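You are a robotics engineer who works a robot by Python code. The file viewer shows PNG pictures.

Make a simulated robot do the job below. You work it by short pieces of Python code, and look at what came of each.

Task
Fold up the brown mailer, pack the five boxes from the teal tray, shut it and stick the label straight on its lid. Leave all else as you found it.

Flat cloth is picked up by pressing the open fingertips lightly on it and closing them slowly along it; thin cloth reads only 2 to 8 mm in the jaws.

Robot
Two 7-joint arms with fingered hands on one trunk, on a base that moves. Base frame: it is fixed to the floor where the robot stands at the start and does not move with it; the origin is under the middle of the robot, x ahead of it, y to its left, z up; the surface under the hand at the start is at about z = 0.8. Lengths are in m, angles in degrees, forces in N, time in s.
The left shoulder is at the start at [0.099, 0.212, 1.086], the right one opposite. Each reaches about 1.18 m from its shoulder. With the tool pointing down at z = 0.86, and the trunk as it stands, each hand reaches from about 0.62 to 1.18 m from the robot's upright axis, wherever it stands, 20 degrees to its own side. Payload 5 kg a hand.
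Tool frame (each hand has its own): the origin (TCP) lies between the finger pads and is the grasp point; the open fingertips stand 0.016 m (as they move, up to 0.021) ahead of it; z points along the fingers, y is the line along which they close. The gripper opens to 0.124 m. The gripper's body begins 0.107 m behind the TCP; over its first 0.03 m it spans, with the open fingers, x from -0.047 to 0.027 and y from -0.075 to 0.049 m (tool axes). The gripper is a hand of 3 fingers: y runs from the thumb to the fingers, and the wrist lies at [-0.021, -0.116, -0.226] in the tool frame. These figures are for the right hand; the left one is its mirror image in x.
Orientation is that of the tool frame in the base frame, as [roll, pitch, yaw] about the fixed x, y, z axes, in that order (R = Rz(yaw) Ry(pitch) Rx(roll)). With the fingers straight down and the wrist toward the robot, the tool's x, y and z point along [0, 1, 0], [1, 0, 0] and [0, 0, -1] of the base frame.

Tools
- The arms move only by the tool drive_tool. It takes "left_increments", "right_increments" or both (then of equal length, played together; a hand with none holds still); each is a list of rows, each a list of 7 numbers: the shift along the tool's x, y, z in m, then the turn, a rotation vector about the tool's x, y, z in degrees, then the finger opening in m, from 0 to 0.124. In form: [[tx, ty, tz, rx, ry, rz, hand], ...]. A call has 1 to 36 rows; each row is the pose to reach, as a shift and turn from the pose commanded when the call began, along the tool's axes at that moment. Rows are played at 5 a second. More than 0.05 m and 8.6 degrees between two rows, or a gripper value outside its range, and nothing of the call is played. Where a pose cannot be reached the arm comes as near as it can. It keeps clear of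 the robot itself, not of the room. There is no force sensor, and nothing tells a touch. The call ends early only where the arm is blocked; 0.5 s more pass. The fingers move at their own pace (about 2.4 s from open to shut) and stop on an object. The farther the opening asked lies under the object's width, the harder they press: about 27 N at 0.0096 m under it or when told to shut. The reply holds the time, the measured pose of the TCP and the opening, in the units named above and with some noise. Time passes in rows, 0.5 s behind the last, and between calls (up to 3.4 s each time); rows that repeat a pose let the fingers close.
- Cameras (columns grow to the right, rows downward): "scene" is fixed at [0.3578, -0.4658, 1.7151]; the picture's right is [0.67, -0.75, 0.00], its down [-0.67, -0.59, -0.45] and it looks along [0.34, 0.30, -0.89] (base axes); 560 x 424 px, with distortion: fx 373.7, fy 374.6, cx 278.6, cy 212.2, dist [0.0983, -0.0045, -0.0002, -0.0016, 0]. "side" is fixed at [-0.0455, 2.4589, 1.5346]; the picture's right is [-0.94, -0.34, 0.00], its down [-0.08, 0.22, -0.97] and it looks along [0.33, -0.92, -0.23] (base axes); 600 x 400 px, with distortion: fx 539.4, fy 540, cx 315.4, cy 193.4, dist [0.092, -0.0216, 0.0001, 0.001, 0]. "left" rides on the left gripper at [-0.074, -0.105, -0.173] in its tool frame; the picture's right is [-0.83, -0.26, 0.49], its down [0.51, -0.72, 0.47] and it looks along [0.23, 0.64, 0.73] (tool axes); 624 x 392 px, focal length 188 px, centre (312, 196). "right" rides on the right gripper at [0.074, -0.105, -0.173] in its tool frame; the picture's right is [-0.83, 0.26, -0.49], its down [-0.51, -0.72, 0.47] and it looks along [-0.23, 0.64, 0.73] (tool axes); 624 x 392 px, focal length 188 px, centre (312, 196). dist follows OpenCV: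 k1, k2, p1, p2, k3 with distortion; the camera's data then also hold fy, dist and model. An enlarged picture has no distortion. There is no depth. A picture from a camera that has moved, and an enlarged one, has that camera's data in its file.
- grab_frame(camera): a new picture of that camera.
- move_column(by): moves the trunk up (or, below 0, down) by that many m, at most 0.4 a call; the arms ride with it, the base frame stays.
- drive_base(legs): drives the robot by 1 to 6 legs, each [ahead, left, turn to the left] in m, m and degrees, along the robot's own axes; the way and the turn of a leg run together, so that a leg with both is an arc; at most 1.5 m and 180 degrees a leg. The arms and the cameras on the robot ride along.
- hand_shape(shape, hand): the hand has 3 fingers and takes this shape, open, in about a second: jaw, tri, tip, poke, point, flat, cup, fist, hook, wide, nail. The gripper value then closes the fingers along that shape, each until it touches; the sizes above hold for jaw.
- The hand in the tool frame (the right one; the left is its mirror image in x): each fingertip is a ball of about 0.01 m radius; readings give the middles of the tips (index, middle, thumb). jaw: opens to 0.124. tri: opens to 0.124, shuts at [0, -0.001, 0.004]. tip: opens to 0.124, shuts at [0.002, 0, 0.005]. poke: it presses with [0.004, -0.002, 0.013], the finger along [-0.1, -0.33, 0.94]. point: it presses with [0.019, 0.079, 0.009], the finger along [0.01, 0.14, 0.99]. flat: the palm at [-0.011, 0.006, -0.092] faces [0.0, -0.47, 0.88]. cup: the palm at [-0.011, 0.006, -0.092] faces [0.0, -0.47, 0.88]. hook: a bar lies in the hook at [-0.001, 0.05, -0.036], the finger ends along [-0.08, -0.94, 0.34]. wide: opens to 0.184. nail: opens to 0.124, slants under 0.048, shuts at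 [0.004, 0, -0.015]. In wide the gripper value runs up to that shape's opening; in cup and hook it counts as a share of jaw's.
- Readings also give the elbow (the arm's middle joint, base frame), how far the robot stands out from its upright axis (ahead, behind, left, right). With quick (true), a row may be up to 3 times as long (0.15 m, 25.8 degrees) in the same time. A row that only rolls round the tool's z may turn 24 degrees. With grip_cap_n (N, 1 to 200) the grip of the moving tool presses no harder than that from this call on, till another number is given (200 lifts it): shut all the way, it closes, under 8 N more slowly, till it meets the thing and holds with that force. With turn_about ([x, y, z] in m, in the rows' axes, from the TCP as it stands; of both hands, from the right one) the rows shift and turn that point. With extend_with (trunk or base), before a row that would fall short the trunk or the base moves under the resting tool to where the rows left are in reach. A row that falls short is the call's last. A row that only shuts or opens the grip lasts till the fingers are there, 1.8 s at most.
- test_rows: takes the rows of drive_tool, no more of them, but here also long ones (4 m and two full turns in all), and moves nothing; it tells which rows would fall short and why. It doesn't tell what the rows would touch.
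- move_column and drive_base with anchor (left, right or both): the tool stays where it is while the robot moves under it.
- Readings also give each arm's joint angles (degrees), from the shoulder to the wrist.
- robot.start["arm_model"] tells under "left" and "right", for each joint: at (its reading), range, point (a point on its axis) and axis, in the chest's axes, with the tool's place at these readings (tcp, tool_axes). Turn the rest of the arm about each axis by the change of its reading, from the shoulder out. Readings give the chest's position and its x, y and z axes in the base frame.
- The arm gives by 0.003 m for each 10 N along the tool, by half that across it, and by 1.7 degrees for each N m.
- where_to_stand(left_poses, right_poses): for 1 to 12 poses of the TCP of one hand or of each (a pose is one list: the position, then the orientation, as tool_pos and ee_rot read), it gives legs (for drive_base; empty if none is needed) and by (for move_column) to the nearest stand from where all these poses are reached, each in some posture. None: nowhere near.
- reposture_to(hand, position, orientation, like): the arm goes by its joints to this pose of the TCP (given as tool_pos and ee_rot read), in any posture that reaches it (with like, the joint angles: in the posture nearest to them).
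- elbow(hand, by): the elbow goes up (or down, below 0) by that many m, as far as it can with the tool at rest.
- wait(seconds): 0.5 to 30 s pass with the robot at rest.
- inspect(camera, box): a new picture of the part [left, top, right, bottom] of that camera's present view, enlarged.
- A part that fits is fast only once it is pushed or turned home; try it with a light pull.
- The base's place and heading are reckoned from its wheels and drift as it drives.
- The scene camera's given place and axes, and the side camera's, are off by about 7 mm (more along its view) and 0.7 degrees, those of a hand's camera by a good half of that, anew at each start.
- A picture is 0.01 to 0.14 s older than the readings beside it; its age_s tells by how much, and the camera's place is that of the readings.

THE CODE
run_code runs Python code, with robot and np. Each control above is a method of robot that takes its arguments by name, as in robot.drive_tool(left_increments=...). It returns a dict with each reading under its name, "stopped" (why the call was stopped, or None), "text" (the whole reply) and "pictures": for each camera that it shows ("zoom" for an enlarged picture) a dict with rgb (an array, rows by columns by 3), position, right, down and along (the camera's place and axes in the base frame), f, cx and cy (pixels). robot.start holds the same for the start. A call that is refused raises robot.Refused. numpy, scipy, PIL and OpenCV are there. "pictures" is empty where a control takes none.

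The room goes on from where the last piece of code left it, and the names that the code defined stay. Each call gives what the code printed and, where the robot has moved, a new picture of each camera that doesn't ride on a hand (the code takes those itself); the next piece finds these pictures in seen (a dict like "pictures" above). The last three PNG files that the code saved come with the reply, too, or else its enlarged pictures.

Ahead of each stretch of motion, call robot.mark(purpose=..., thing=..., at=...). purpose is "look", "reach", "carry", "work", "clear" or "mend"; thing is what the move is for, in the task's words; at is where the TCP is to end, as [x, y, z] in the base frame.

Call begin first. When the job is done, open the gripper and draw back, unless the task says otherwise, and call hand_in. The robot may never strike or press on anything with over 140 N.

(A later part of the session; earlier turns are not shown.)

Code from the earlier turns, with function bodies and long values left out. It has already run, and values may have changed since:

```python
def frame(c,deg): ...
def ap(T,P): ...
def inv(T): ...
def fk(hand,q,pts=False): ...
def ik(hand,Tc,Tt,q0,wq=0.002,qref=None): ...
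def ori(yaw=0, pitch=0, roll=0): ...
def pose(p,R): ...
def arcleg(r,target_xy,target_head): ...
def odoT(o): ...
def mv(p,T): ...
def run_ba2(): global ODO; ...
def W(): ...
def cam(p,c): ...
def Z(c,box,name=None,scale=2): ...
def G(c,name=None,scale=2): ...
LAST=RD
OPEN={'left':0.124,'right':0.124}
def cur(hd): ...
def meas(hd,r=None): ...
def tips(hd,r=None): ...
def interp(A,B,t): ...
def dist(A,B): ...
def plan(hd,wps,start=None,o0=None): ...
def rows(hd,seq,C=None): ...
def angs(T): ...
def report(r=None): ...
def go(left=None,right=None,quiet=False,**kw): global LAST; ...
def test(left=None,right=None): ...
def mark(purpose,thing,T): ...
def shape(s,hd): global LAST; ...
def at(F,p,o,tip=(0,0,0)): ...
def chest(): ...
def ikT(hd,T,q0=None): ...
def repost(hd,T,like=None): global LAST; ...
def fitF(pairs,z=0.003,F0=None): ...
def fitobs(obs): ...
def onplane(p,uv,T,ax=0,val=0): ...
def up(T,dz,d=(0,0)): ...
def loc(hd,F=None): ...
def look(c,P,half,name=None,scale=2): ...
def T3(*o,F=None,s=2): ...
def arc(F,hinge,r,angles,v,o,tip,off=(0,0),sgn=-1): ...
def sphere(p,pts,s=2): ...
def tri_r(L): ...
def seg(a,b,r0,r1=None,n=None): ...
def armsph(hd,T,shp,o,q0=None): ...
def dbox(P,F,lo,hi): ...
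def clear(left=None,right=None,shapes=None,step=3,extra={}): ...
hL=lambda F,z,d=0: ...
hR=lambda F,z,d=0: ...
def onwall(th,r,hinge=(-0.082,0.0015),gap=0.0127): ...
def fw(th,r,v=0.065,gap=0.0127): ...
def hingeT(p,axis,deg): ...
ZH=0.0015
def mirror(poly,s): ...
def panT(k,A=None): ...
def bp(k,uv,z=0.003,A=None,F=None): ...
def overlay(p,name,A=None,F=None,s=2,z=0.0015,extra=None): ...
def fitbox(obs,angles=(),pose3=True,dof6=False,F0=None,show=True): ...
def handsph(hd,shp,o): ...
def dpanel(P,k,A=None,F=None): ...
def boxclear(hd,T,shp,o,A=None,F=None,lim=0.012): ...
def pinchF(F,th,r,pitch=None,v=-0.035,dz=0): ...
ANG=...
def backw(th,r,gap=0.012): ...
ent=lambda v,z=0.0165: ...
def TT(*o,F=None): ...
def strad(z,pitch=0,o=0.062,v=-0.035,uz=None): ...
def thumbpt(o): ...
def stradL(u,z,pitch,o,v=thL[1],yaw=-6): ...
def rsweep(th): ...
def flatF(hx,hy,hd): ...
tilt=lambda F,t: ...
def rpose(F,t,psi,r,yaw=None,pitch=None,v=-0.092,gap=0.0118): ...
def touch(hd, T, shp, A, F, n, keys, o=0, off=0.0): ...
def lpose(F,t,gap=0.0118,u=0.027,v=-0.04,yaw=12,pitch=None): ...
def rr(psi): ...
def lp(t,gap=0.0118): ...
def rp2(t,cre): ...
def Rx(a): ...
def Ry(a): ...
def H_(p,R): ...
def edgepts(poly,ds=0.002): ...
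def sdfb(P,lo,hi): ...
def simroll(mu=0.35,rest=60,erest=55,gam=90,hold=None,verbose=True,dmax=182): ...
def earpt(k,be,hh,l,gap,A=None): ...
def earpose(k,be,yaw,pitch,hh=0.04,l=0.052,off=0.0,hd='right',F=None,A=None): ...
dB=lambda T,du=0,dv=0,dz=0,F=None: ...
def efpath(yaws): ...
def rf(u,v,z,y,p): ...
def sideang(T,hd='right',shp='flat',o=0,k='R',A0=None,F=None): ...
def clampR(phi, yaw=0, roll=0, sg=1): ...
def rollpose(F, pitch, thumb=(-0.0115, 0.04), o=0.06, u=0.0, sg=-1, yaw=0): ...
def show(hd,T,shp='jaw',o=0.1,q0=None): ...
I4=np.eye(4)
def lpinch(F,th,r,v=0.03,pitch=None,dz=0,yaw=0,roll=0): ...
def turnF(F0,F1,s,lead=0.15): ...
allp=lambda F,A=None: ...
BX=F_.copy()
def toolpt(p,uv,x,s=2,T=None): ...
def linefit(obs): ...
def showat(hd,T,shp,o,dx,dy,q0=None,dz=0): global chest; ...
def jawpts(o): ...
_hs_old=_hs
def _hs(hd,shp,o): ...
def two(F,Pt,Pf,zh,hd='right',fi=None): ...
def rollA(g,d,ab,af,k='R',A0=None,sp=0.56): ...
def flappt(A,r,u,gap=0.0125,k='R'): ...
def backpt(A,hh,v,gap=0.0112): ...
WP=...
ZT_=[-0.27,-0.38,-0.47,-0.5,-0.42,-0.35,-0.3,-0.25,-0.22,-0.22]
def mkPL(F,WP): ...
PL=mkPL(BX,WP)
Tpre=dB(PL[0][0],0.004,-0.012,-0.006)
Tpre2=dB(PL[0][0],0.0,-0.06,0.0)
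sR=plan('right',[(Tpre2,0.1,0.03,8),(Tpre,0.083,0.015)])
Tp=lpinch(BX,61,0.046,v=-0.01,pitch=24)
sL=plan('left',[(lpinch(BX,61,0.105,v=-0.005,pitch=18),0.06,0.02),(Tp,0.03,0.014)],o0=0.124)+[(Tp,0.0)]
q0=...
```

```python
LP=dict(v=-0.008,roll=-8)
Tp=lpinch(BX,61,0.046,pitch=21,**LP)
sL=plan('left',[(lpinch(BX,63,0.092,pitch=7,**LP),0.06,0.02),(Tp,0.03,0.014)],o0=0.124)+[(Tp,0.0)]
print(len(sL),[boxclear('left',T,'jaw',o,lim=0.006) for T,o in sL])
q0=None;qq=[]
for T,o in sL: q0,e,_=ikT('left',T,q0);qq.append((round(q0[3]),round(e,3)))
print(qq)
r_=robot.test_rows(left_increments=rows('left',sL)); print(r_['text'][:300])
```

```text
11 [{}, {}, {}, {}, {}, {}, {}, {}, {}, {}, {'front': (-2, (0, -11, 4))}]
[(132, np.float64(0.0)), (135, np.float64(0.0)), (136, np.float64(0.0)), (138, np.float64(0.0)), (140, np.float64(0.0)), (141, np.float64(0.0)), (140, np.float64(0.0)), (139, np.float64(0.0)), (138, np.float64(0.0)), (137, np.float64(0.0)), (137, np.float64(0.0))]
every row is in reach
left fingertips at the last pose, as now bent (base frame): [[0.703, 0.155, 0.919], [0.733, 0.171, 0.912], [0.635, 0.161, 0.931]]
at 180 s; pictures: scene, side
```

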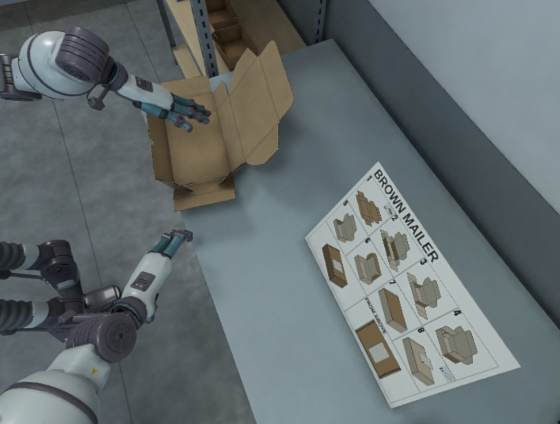

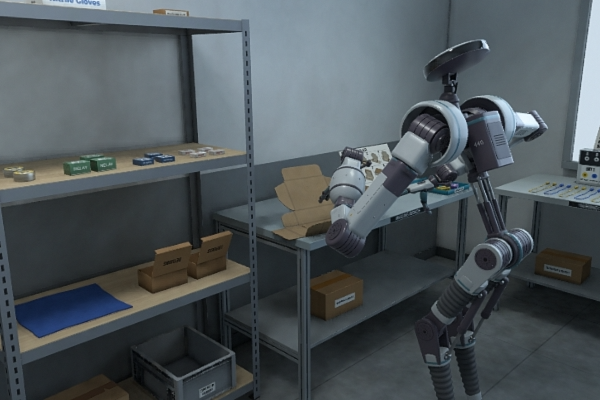

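```python
mark('reach','brown mailer front wall and right side wall',Tpre)
shape('jaw','left')
go(sL,sR)
pS=G('scene'); pL=G('left'); pR=G('right')
overlay(pS,'s.png'); overlay(pL,'l.png'); overlay(pR,'r.png'); print(loc('left'),loc('right'),LAST['right_fingertips'])
```

```text
[[-0.0084, 0.072, 0.0023], [0.0154, 0.0754, 0.0042], [-0.0091, -0.0628, 0.0053]] 0.1181
["left joints allow a turn about the tool's z of: [300.0, -120.0]", "right joints allow a turn about the tool's z of: [190.0, -160.0]"]
left pos [ 0.0089 -0.2369  0.047 ] err mm [1.  0.5 1.7] rot err [0.  0.2 0. ] w 0.0552 jaw q [16, 39, -26, 137, 4, -57, 41] elb [-0.47  0.15  0.1 ]
   tips [[0.0168, -0.2469, 0.0464], [0.0214, -0.2247, 0.0435], [-0.0544, -0.2251, 0.02]]
right pos [ 0.1475 -0.492   0.056 ] err mm [ 1.3  0.9 -0.7] rot err [-0.1 -0.3  0.1] w 0.083 wide q [44, 51, -43, 95, 139, -29, -10] elb [-0.33 -0.92  0.19]
   tips [[0.1971, -0.4791, 0.0617], [0.1982, -0.4844, 0.0401], [0.0952, -0.4943, 0.0558]]
t 184.9 stopped None
[[-0.0943 -0.0153  0.0464]
 [-0.0939  0.0074  0.0435]
 [-0.1683 -0.007   0.02  ]] [[ 0.1258 -0.2101  0.0617]
 [ 0.1279 -0.2151  0.0401]
 [ 0.0284 -0.2438  0.0558]] [[0.0078, 0.0507, 0.005], [-0.0144, 0.0515, 0.0048], [0.0, -0.0522, 0.0044]]
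at 186 s; pictures: scene, side, s.png, l.png, r.png
```

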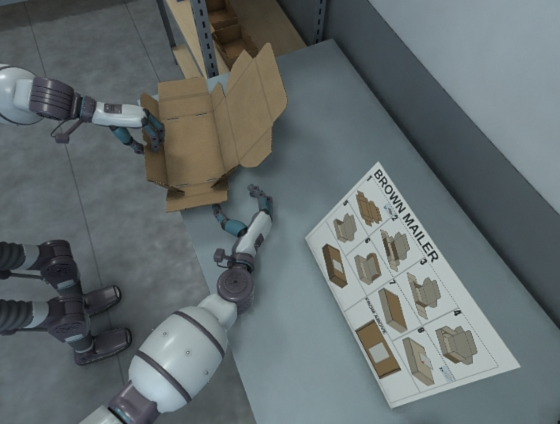

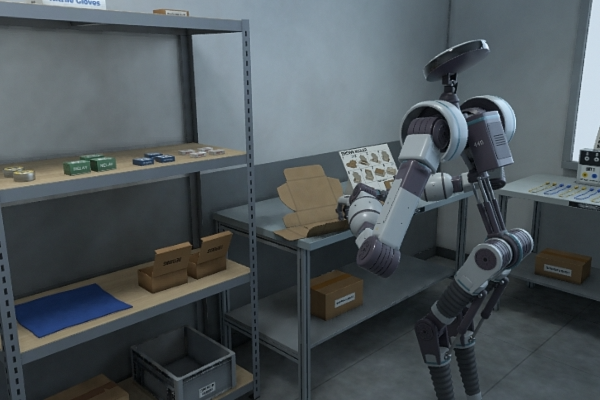

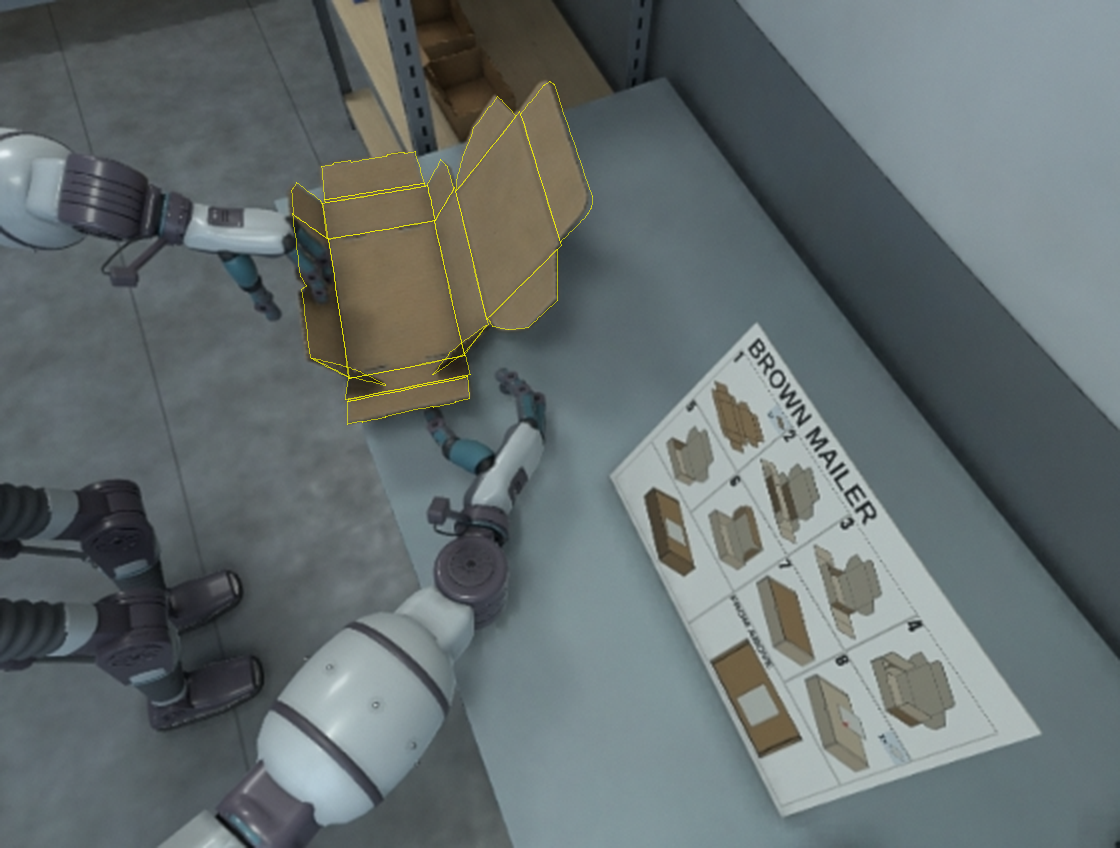

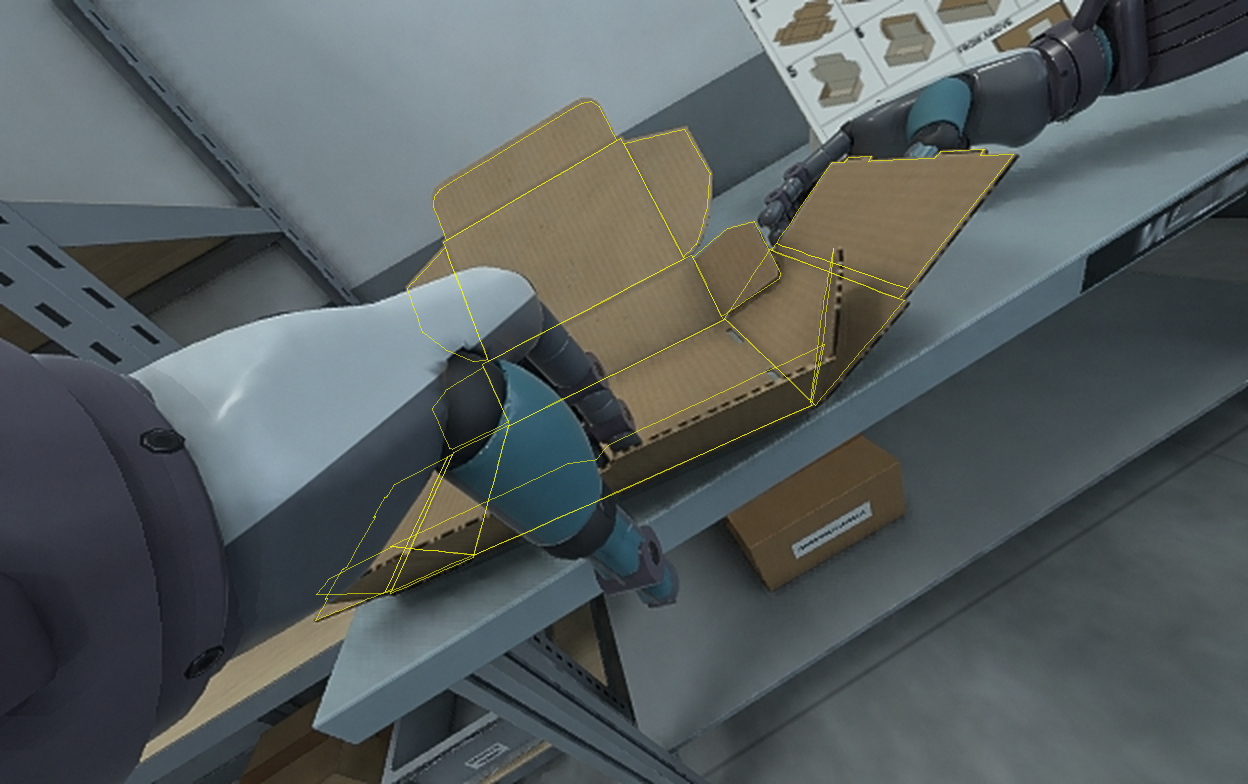

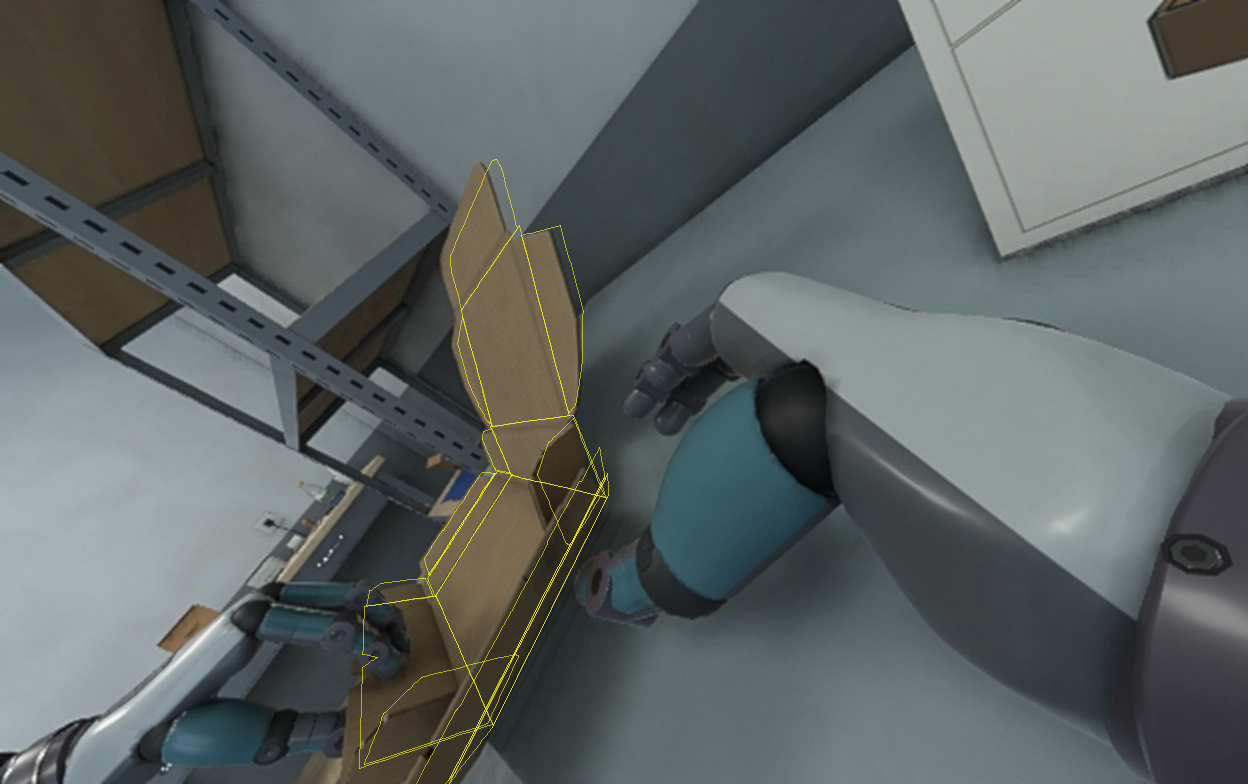

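```python
LAST=robot.wait(seconds=0.5); report(); print(LAST['left_fingertips'])
pS=G('scene'); pL=G('left')
overlay(pS,'s.png'); overlay(pL,'l.png')
```

```text
left pos [ 0.0089 -0.2369  0.0468] err mm [1.  0.5 1.5] rot err [-0.2  0.2  0.1] w 0.004 jaw q [16, 39, -26, 137, 4, -57, 42] elb [-0.47  0.15  0.1 ]
   tips [[-0.003, -0.2424, 0.0448], [0.0051, -0.2215, 0.0424], [-0.0158, -0.2334, 0.0346]]
right pos [ 0.1473 -0.4923  0.0558] err mm [ 1.   0.7 -0.9] rot err [-0.1 -0.3  0.1] w 0.0831 wide q [44, 51, -43, 95, 139, -29, -10] elb [-0.33 -0.92  0.2 ]
   tips [[0.1968, -0.4794, 0.0615], [0.198, -0.4846, 0.0399], [0.0949, -0.4945, 0.0556]]
t 186.1 stopped None
[[-0.0078, -0.0107, -0.0008], [0.0145, -0.0077, -0.0003], [-0.0007, -0.0277, 0.0027]]
at 186 s; pictures: scene, side, s.png, l.png
```

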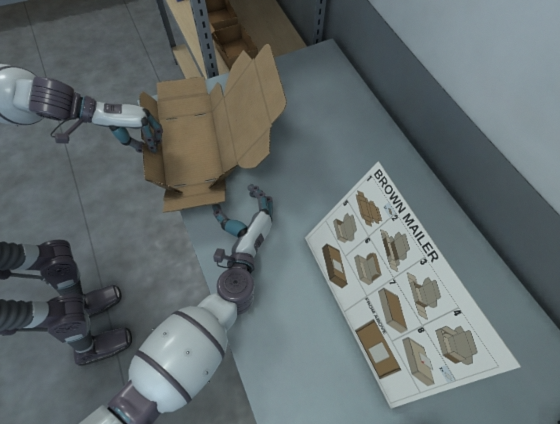

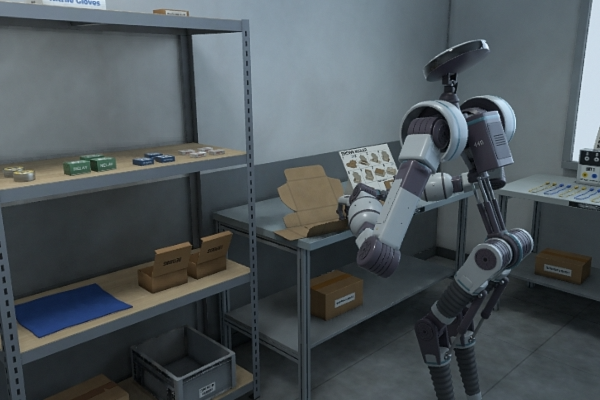

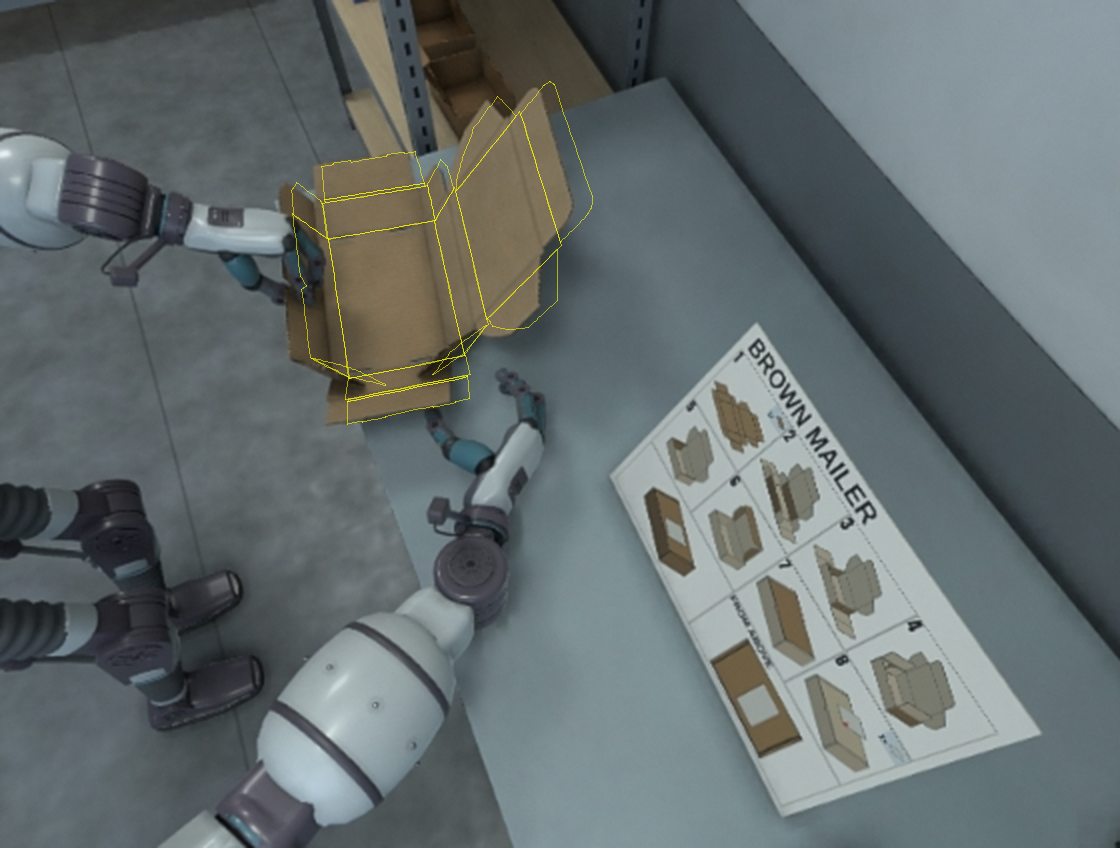

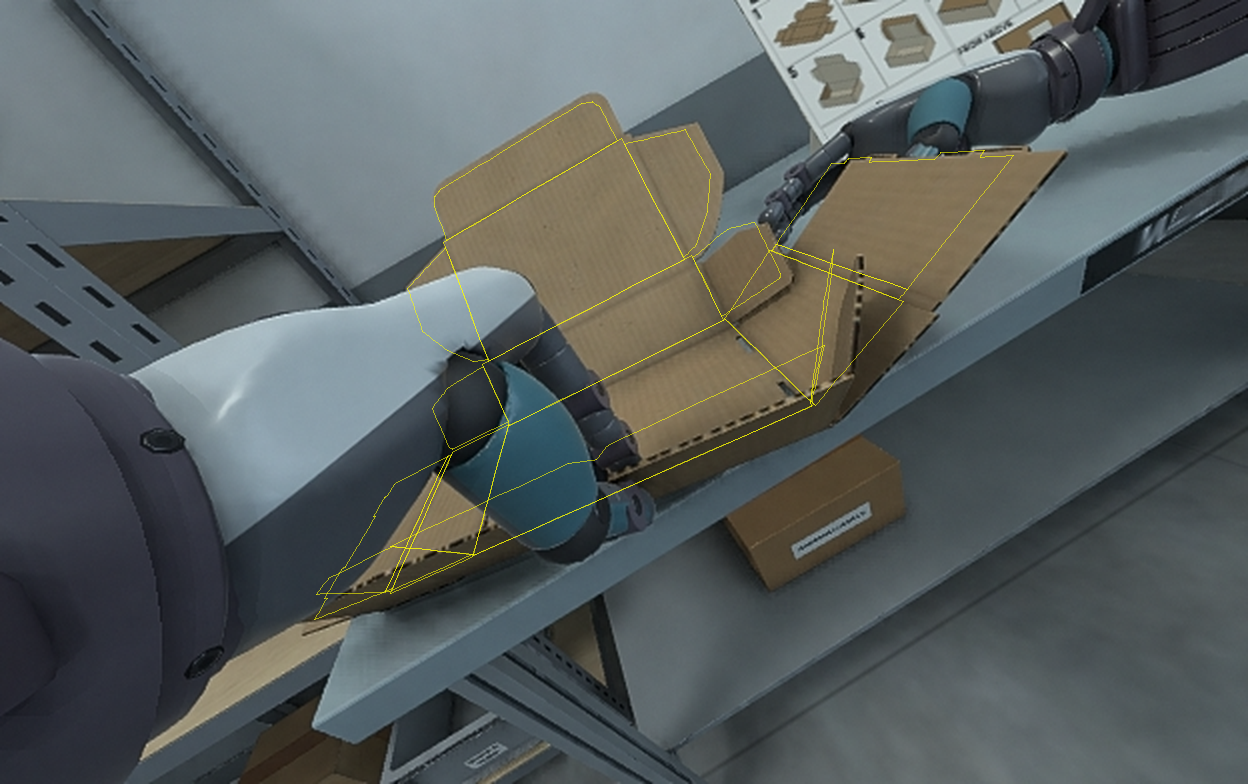

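```python
LAST=robot.wait(seconds=0.5); report(); print(LAST['left_fingertips'])
pS=G('scene','s.png'); pL=G('left','l.png'); pR=G('right','r.png')
```

```text
left pos [ 0.0088 -0.2367  0.0467] err mm [0.8 0.6 1.4] rot err [-0.2  0.2  0.1] w 0.004 jaw q [16, 39, -26, 137, 4, -57, 42] elb [-0.47  0.15  0.1 ]
   tips [[-0.0036, -0.2424, 0.0451], [0.0049, -0.2214, 0.0423], [-0.0161, -0.2334, 0.0337]]
right pos [ 0.1472 -0.4922  0.0558] err mm [ 1.   0.8 -0.9] rot err [-0.1 -0.3  0.1] w 0.0831 wide q [44, 51, -43, 95, 139, -29, -10] elb [-0.33 -0.92  0.2 ]
   tips [[0.1968, -0.4793, 0.0615], [0.1979, -0.4845, 0.0399], [0.0949, -0.4944, 0.0556]]
t 186.6 stopped None
[[-0.0081, -0.011, -0.0013], [0.0145, -0.0077, -0.0003], [-0.0007, -0.028, 0.0034]]
at 187 s; pictures: scene, side, s.png, l.png, r.png
```

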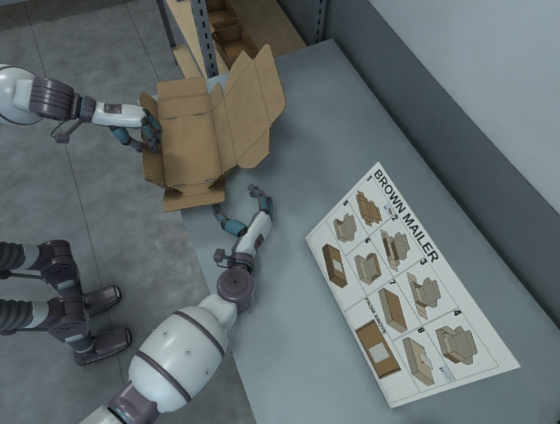

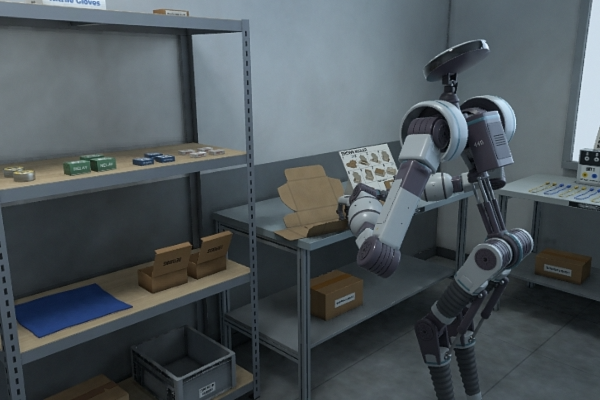

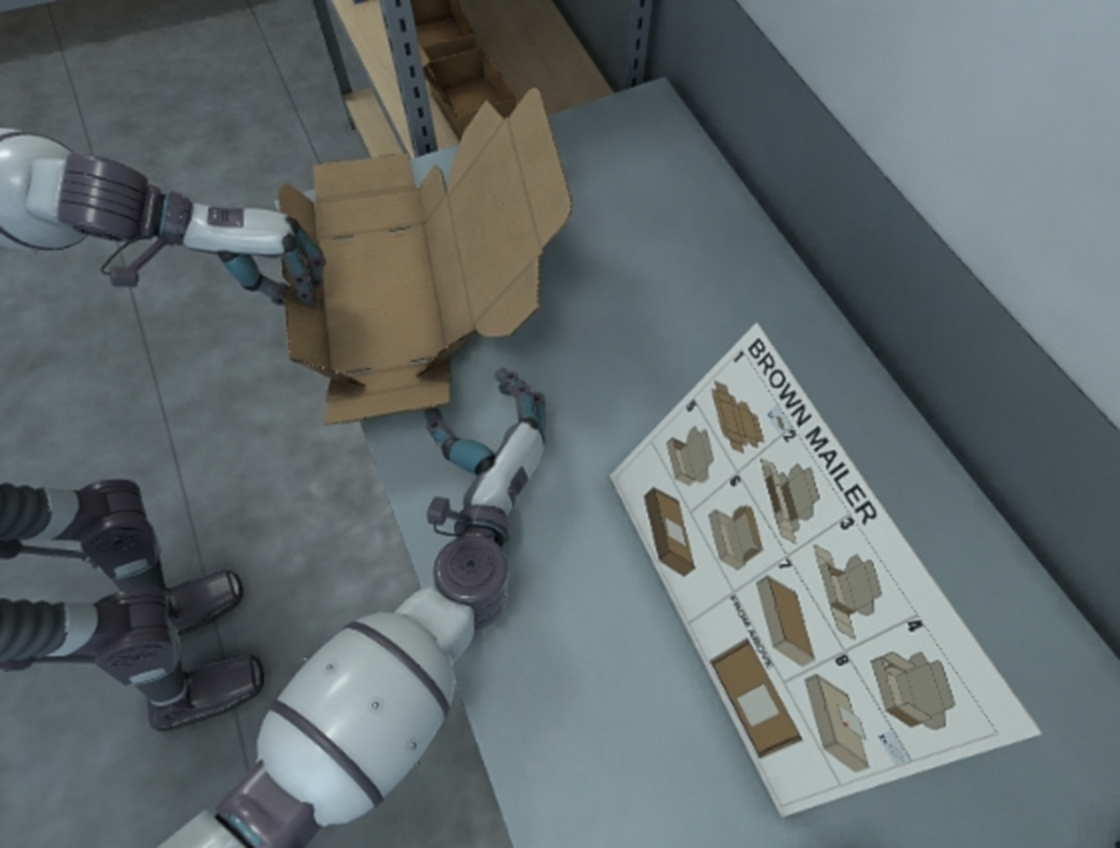

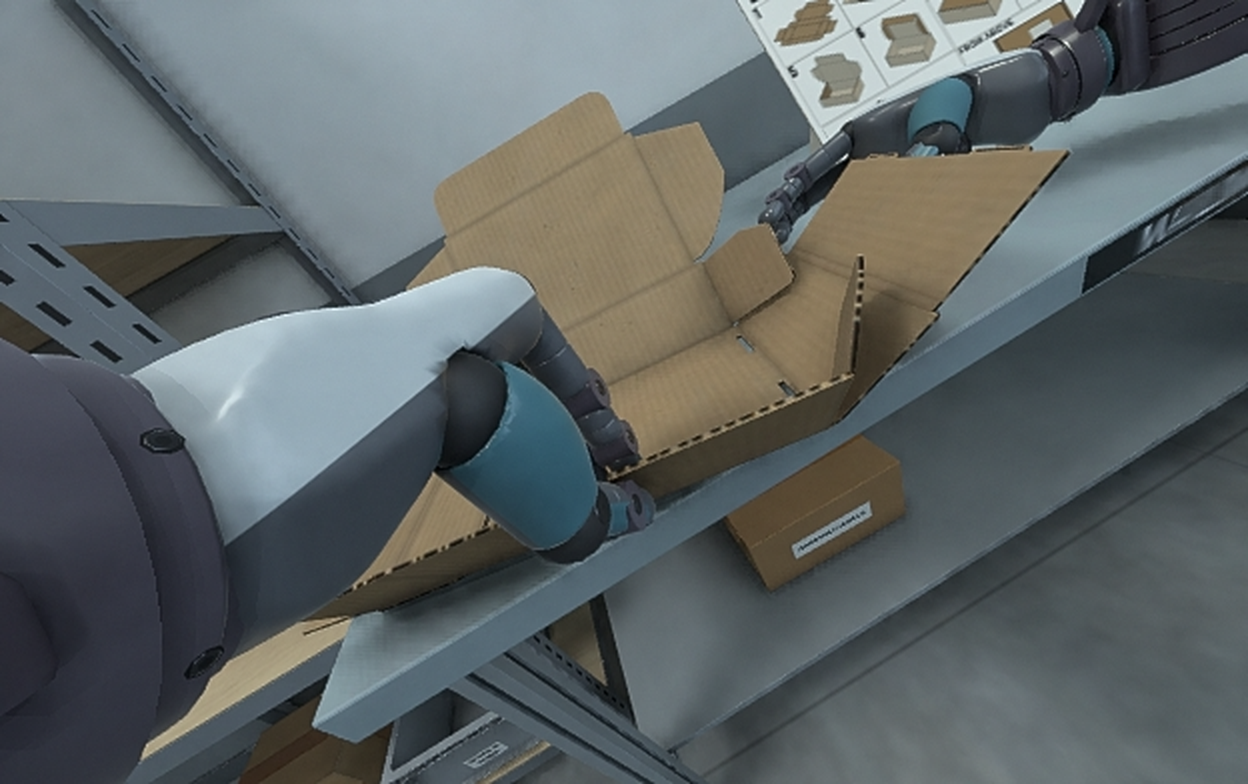

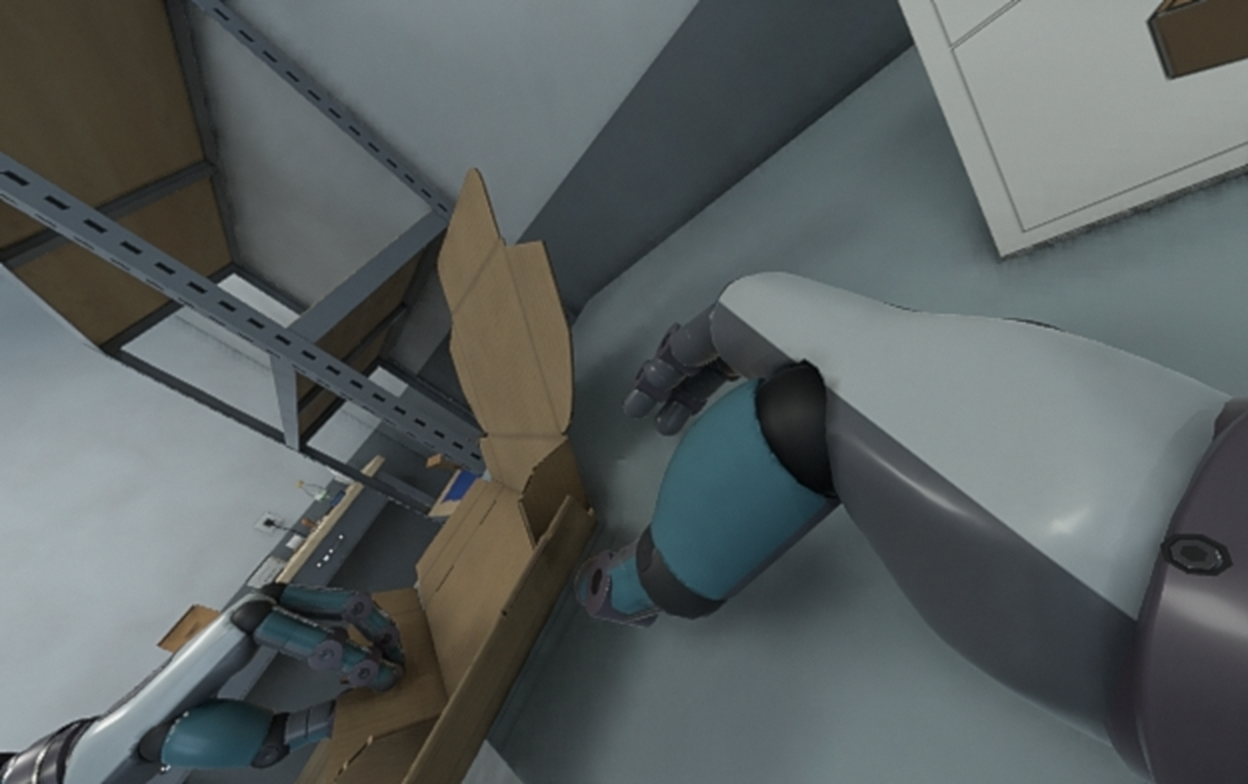

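```python
obs=[('innerR',(-0.0755,-0.279),pS,(327,423),2),('innerR',(0.0755,-0.279),pS,(448,402),2),('innerL',(-0.0755,0.279),pS,(314,166),2),('innerL',(0.0755,0.279),pS,(408,154),2),
('base',(-0.06,0.1218),pS,(333,237),2),('base',(0.06,0.1218),pS,(411,227),2),('base',(0.081,-0.127),pL,(734,324),2),('base',(-0.082,-0.128,0),pL,(843,418),2),('front',(-0.154,-0.126),pL,(853,375),2),('front',(-0.154,-0.126),pS,(290,358),2),
('lid',(0.155,-0.119),pL,(697,260),2),('dustR',(0.285,-0.1805),pL,(698,122),2),('dustR',(0.285,-0.1805),pS,(538,305),2),('dustL',(0.285,0.1805),pS,(488,101),2),('efR',(-0.136,-0.202),pL,(861,255),2),('ebR',(0.137,-0.202),pL,(768,224),2),('sideR',(-0.083,-0.2015),pL,(938,317),2),('innerR',(-0.0755,-0.279),pL,(1067,152),2),('innerR',(0.0755,-0.279),pL,(850,160),2),('innerL',(-0.0755,0.279),pL,(304,633),2),('base',(0.081,-0.128,0),pR,(597,520),2),('base',(-0.082,0.128),pR,(425,612),2),('lid',(0.155,-0.119),pR,(563,436),2),('dustR',(0.285,-0.1805),pR,(542,241),2)]
F6,A6=fitbox(obs,('front','back','lid','sideR','efR','ebR'),dof6=True)
overlay(pS,'s.png',A6,F6);overlay(pL,'l.png',A6,F6); print(loc('left',F6))
print(ap(F6,[[-0.082,0.128,0],[-0.082,-0.128,0],[0.081,0.128,0],[0.081,-0.128,0]]).round(4))
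```

```text
pose [ 0.0934 -0.2464  0.0007] [ -0.1   0.3 -12.2] {'front': np.float64(57.8), 'back': np.float64(53.3), 'lid': np.float64(-1.4), 'sideR': np.float64(36.6), 'efR': np.float64(53.0), 'ebR': np.float64(48.6)} res mm [2.9 1.8 0.2 0.8 4.4 2.  0.9 7.1 1.3 2.8 2.7 1.8 2.4 1.2 0.4 2.7 2.7 1.9 1.5 1.2 3.1 4.5 1.5 1.3]
[[-0.0959 -0.0166  0.0439]
 [-0.092   0.0058  0.0412]
 [-0.1099 -0.0104  0.0325]]
[[ 0.0402 -0.104   0.0009]
 [-0.0138 -0.3543  0.0013]
 [ 0.1996 -0.1384  0.0001]
 [ 0.1455 -0.3887  0.0005]]
at 187 s; pictures: s.png, l.png
```

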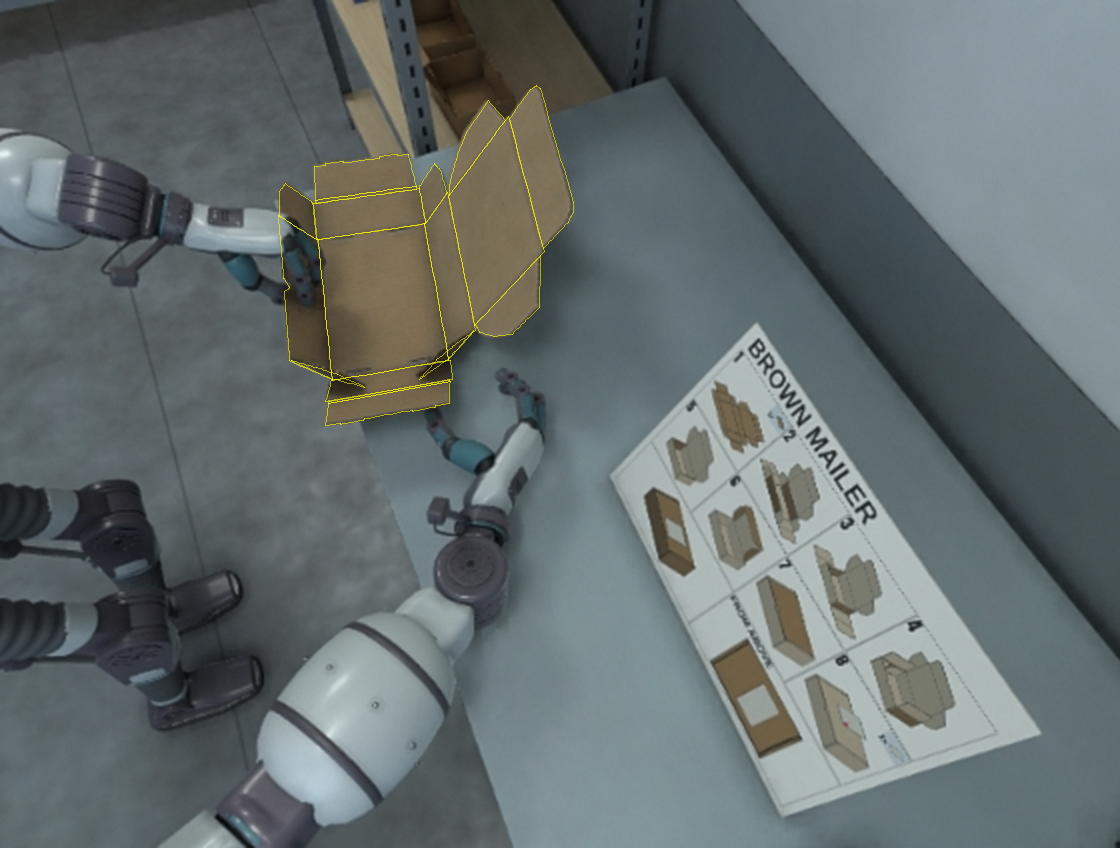

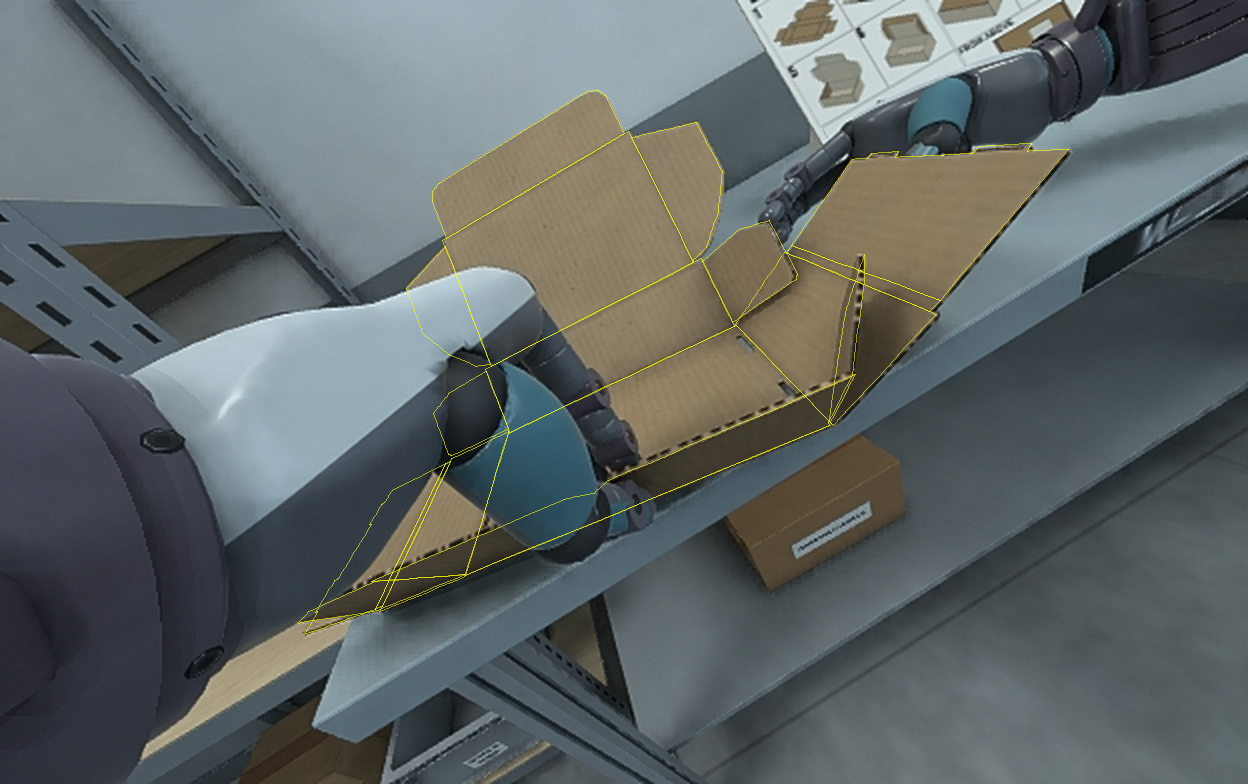

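```python
F0=frame([0.0934,-0.2464,0],-12.2); ANG.update(front=58,back=54,lid=-2,sideR=36.6,efR=53,ebR=50)
RELL=inv(F0)@cur('left')
BX=F0@frame([0.03,0,0],0)
def lraise(al,dz=0,F=None): return up((BX if F is None else F)@hingeT((-0.082,0,ZH),(0,1,0),al-58)@RELL,dz)
WP=[(36,0,0.042,54,58,(0.124,-0.205,0.045)),(45,3,0.041,54,58,(0.13,-0.17,0.038)),(56,8,0.039,54,58,(0.134,-0.13,0.031)),(70,18,0.035,54,58,(0.121,-0.106,0.027)),(80,25,0.032,70,70,None),(86,30,0.030,81,80,None),(90,38,0.028,90,89,None),(90,60,0.025,90,89,None),(90,80,0.022,90,89,None),(90,95,0.02,90,89,None)]
PL=mkPL(BX,WP)
sL=plan('left',[(lraise(58,-0.001),0,0.01),(lraise(58,-0.004),0,0.003)])
sR=[(cur('right'),OPEN['right'])]*4+plan('right',[(T,o,0.011,5) for T,o,A,af in PL[:4]])
print(len(sL),len(sR)); clear(sL,sR)
mark('work','brown mailer right side wall',sR[-1][0])
go(sL,sR)
ANG.update(PL[3][2])
pS=G('scene'); pL=G('left'); pR=G('right')
overlay(pS,'s.png'); overlay(pL,'l.png'); overlay(pR,'r.png'); print(loc('left'),loc('right'),LAST['left_fingertips'])
```

```text
36 0 54 0.083 {'innerR': (0, (0, -52, 3))} [36, 45, -31, 97, 121, -32, 3] e0.000 {'tab': 0.041}
45 3 54 0.103 {'innerR': (0, (0, -62, 2))} [45, 43, -34, 92, 112, -46, 19] e0.000 {'tab': 0.05}
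56 8 54 0.125 {'back': (4, (9, 73, 4)), 'lid': (4, (9, 73, 4)), 'innerR': (0, (0, -73, 2)), 'dustR': (4, (9, 73, 4))} [51, 38, -35, 87, 107, -58, 27] e0.000 {'tab': 0.051}
70 18 54 0.121 {'back': (0, (9, 71, 5)), 'lid': (2, (9, 71, 5)), 'innerR': (0, (0, -71, 2))} [51, 35, -35, 87, 103, -59, 41] e0.000 {'tab': 0.049}
80 25 70 0.098 {'back': (0, (-16, 59, 5)), 'innerR': (0, (0, -59, 2))} [46, 36, -33, 94, 96, -51, 54] e0.000 {'tab': 0.049}
86 30 81 0.086 {'back': (0, (-16, 53, 5)), 'innerR': (0, (0, -53, 3))} [44, 37, -34, 100, 88, -45, 66] e0.000 {'tab': 0.058}
90 38 90 0.076 {'back': (0, (-16, 48, 5)), 'innerR': (0, (0, -48, 3))} [43, 38, -35, 104, 77, -42, 78] e0.000 {}
90 60 90 0.07 {'back': (0, (-16, 45, 5)), 'innerR': (0, (0, -45, 3))} [40, 37, -34, 108, 63, -40, 88] e0.000 {}
90 80 90 0.064 {'back': (0, (-16, 42, 5)), 'innerR': (0, (0, -43, 3))} [37, 35, -32, 110, 53, -39, 90] e0.000 {}
90 95 90 0.061 {'back': (0, (-16, 40, 5)), 'spineR': (4, (0, -44, -11)), 'innerR': (0, (0, -41, 3))} [35, 33, -30, 110, 48, -38, 89] e0.000 {}
6 15
clear: {('left', 'table(hand)'): (0.022, 6), ('right', 'table(arm)'): (0.035, 3), ('right', 'table(hand)'): (0.015, 14)} ik err 0.0001 {'left': [21, 38, -28, 134, 4, -57, 42], 'right': [48, 32, -29, 87, 98, -64, 42]}
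["left joints allow a turn about the tool's z of: [290.0, -120.0]", "right joints allow a turn about the tool's z of: [130.0, -120.0]"]
left pos [ 0.0372 -0.2431  0.044 ] err mm [-0.1  0.6  2.7] rot err [-0.2  0.2  0.1] w 0.0045 jaw q [20, 37, -27, 134, 5, -57, 40] elb [-0.45  0.14  0.09]
   tips [[0.0226, -0.2467, 0.042], [0.0333, -0.2277, 0.0396], [0.0115, -0.2391, 0.0313]]
right pos [ 0.1707 -0.4019  0.0744] err mm [ 0.9  0.6 -2.1] rot err [ 0.  -0.3  0.1] w 0.1161 wide q [70, 46, -68, 87, 130, -42, 29] elb [-0.19 -0.88  0.26]
   tips [[0.2277, -0.3736, 0.0467], [0.2188, -0.3816, 0.0259], [0.1106, -0.4228, 0.1107]]
t 190.2 stopped None
[[-0.0992 -0.0153  0.042 ]
 [-0.0927  0.0056  0.0396]
 [-0.1116 -0.0102  0.0313]] [[ 0.1282 -0.0959  0.0467]
 [ 0.1211 -0.1056  0.0259]
 [ 0.0241 -0.1688  0.1107]] [[-0.0066, -0.0135, -0.0021], [0.0145, -0.0077, -0.0003], [-0.0004, -0.0288, 0.0027]]
at 191 s; pictures: scene, side, s.png, l.png, r.png
```

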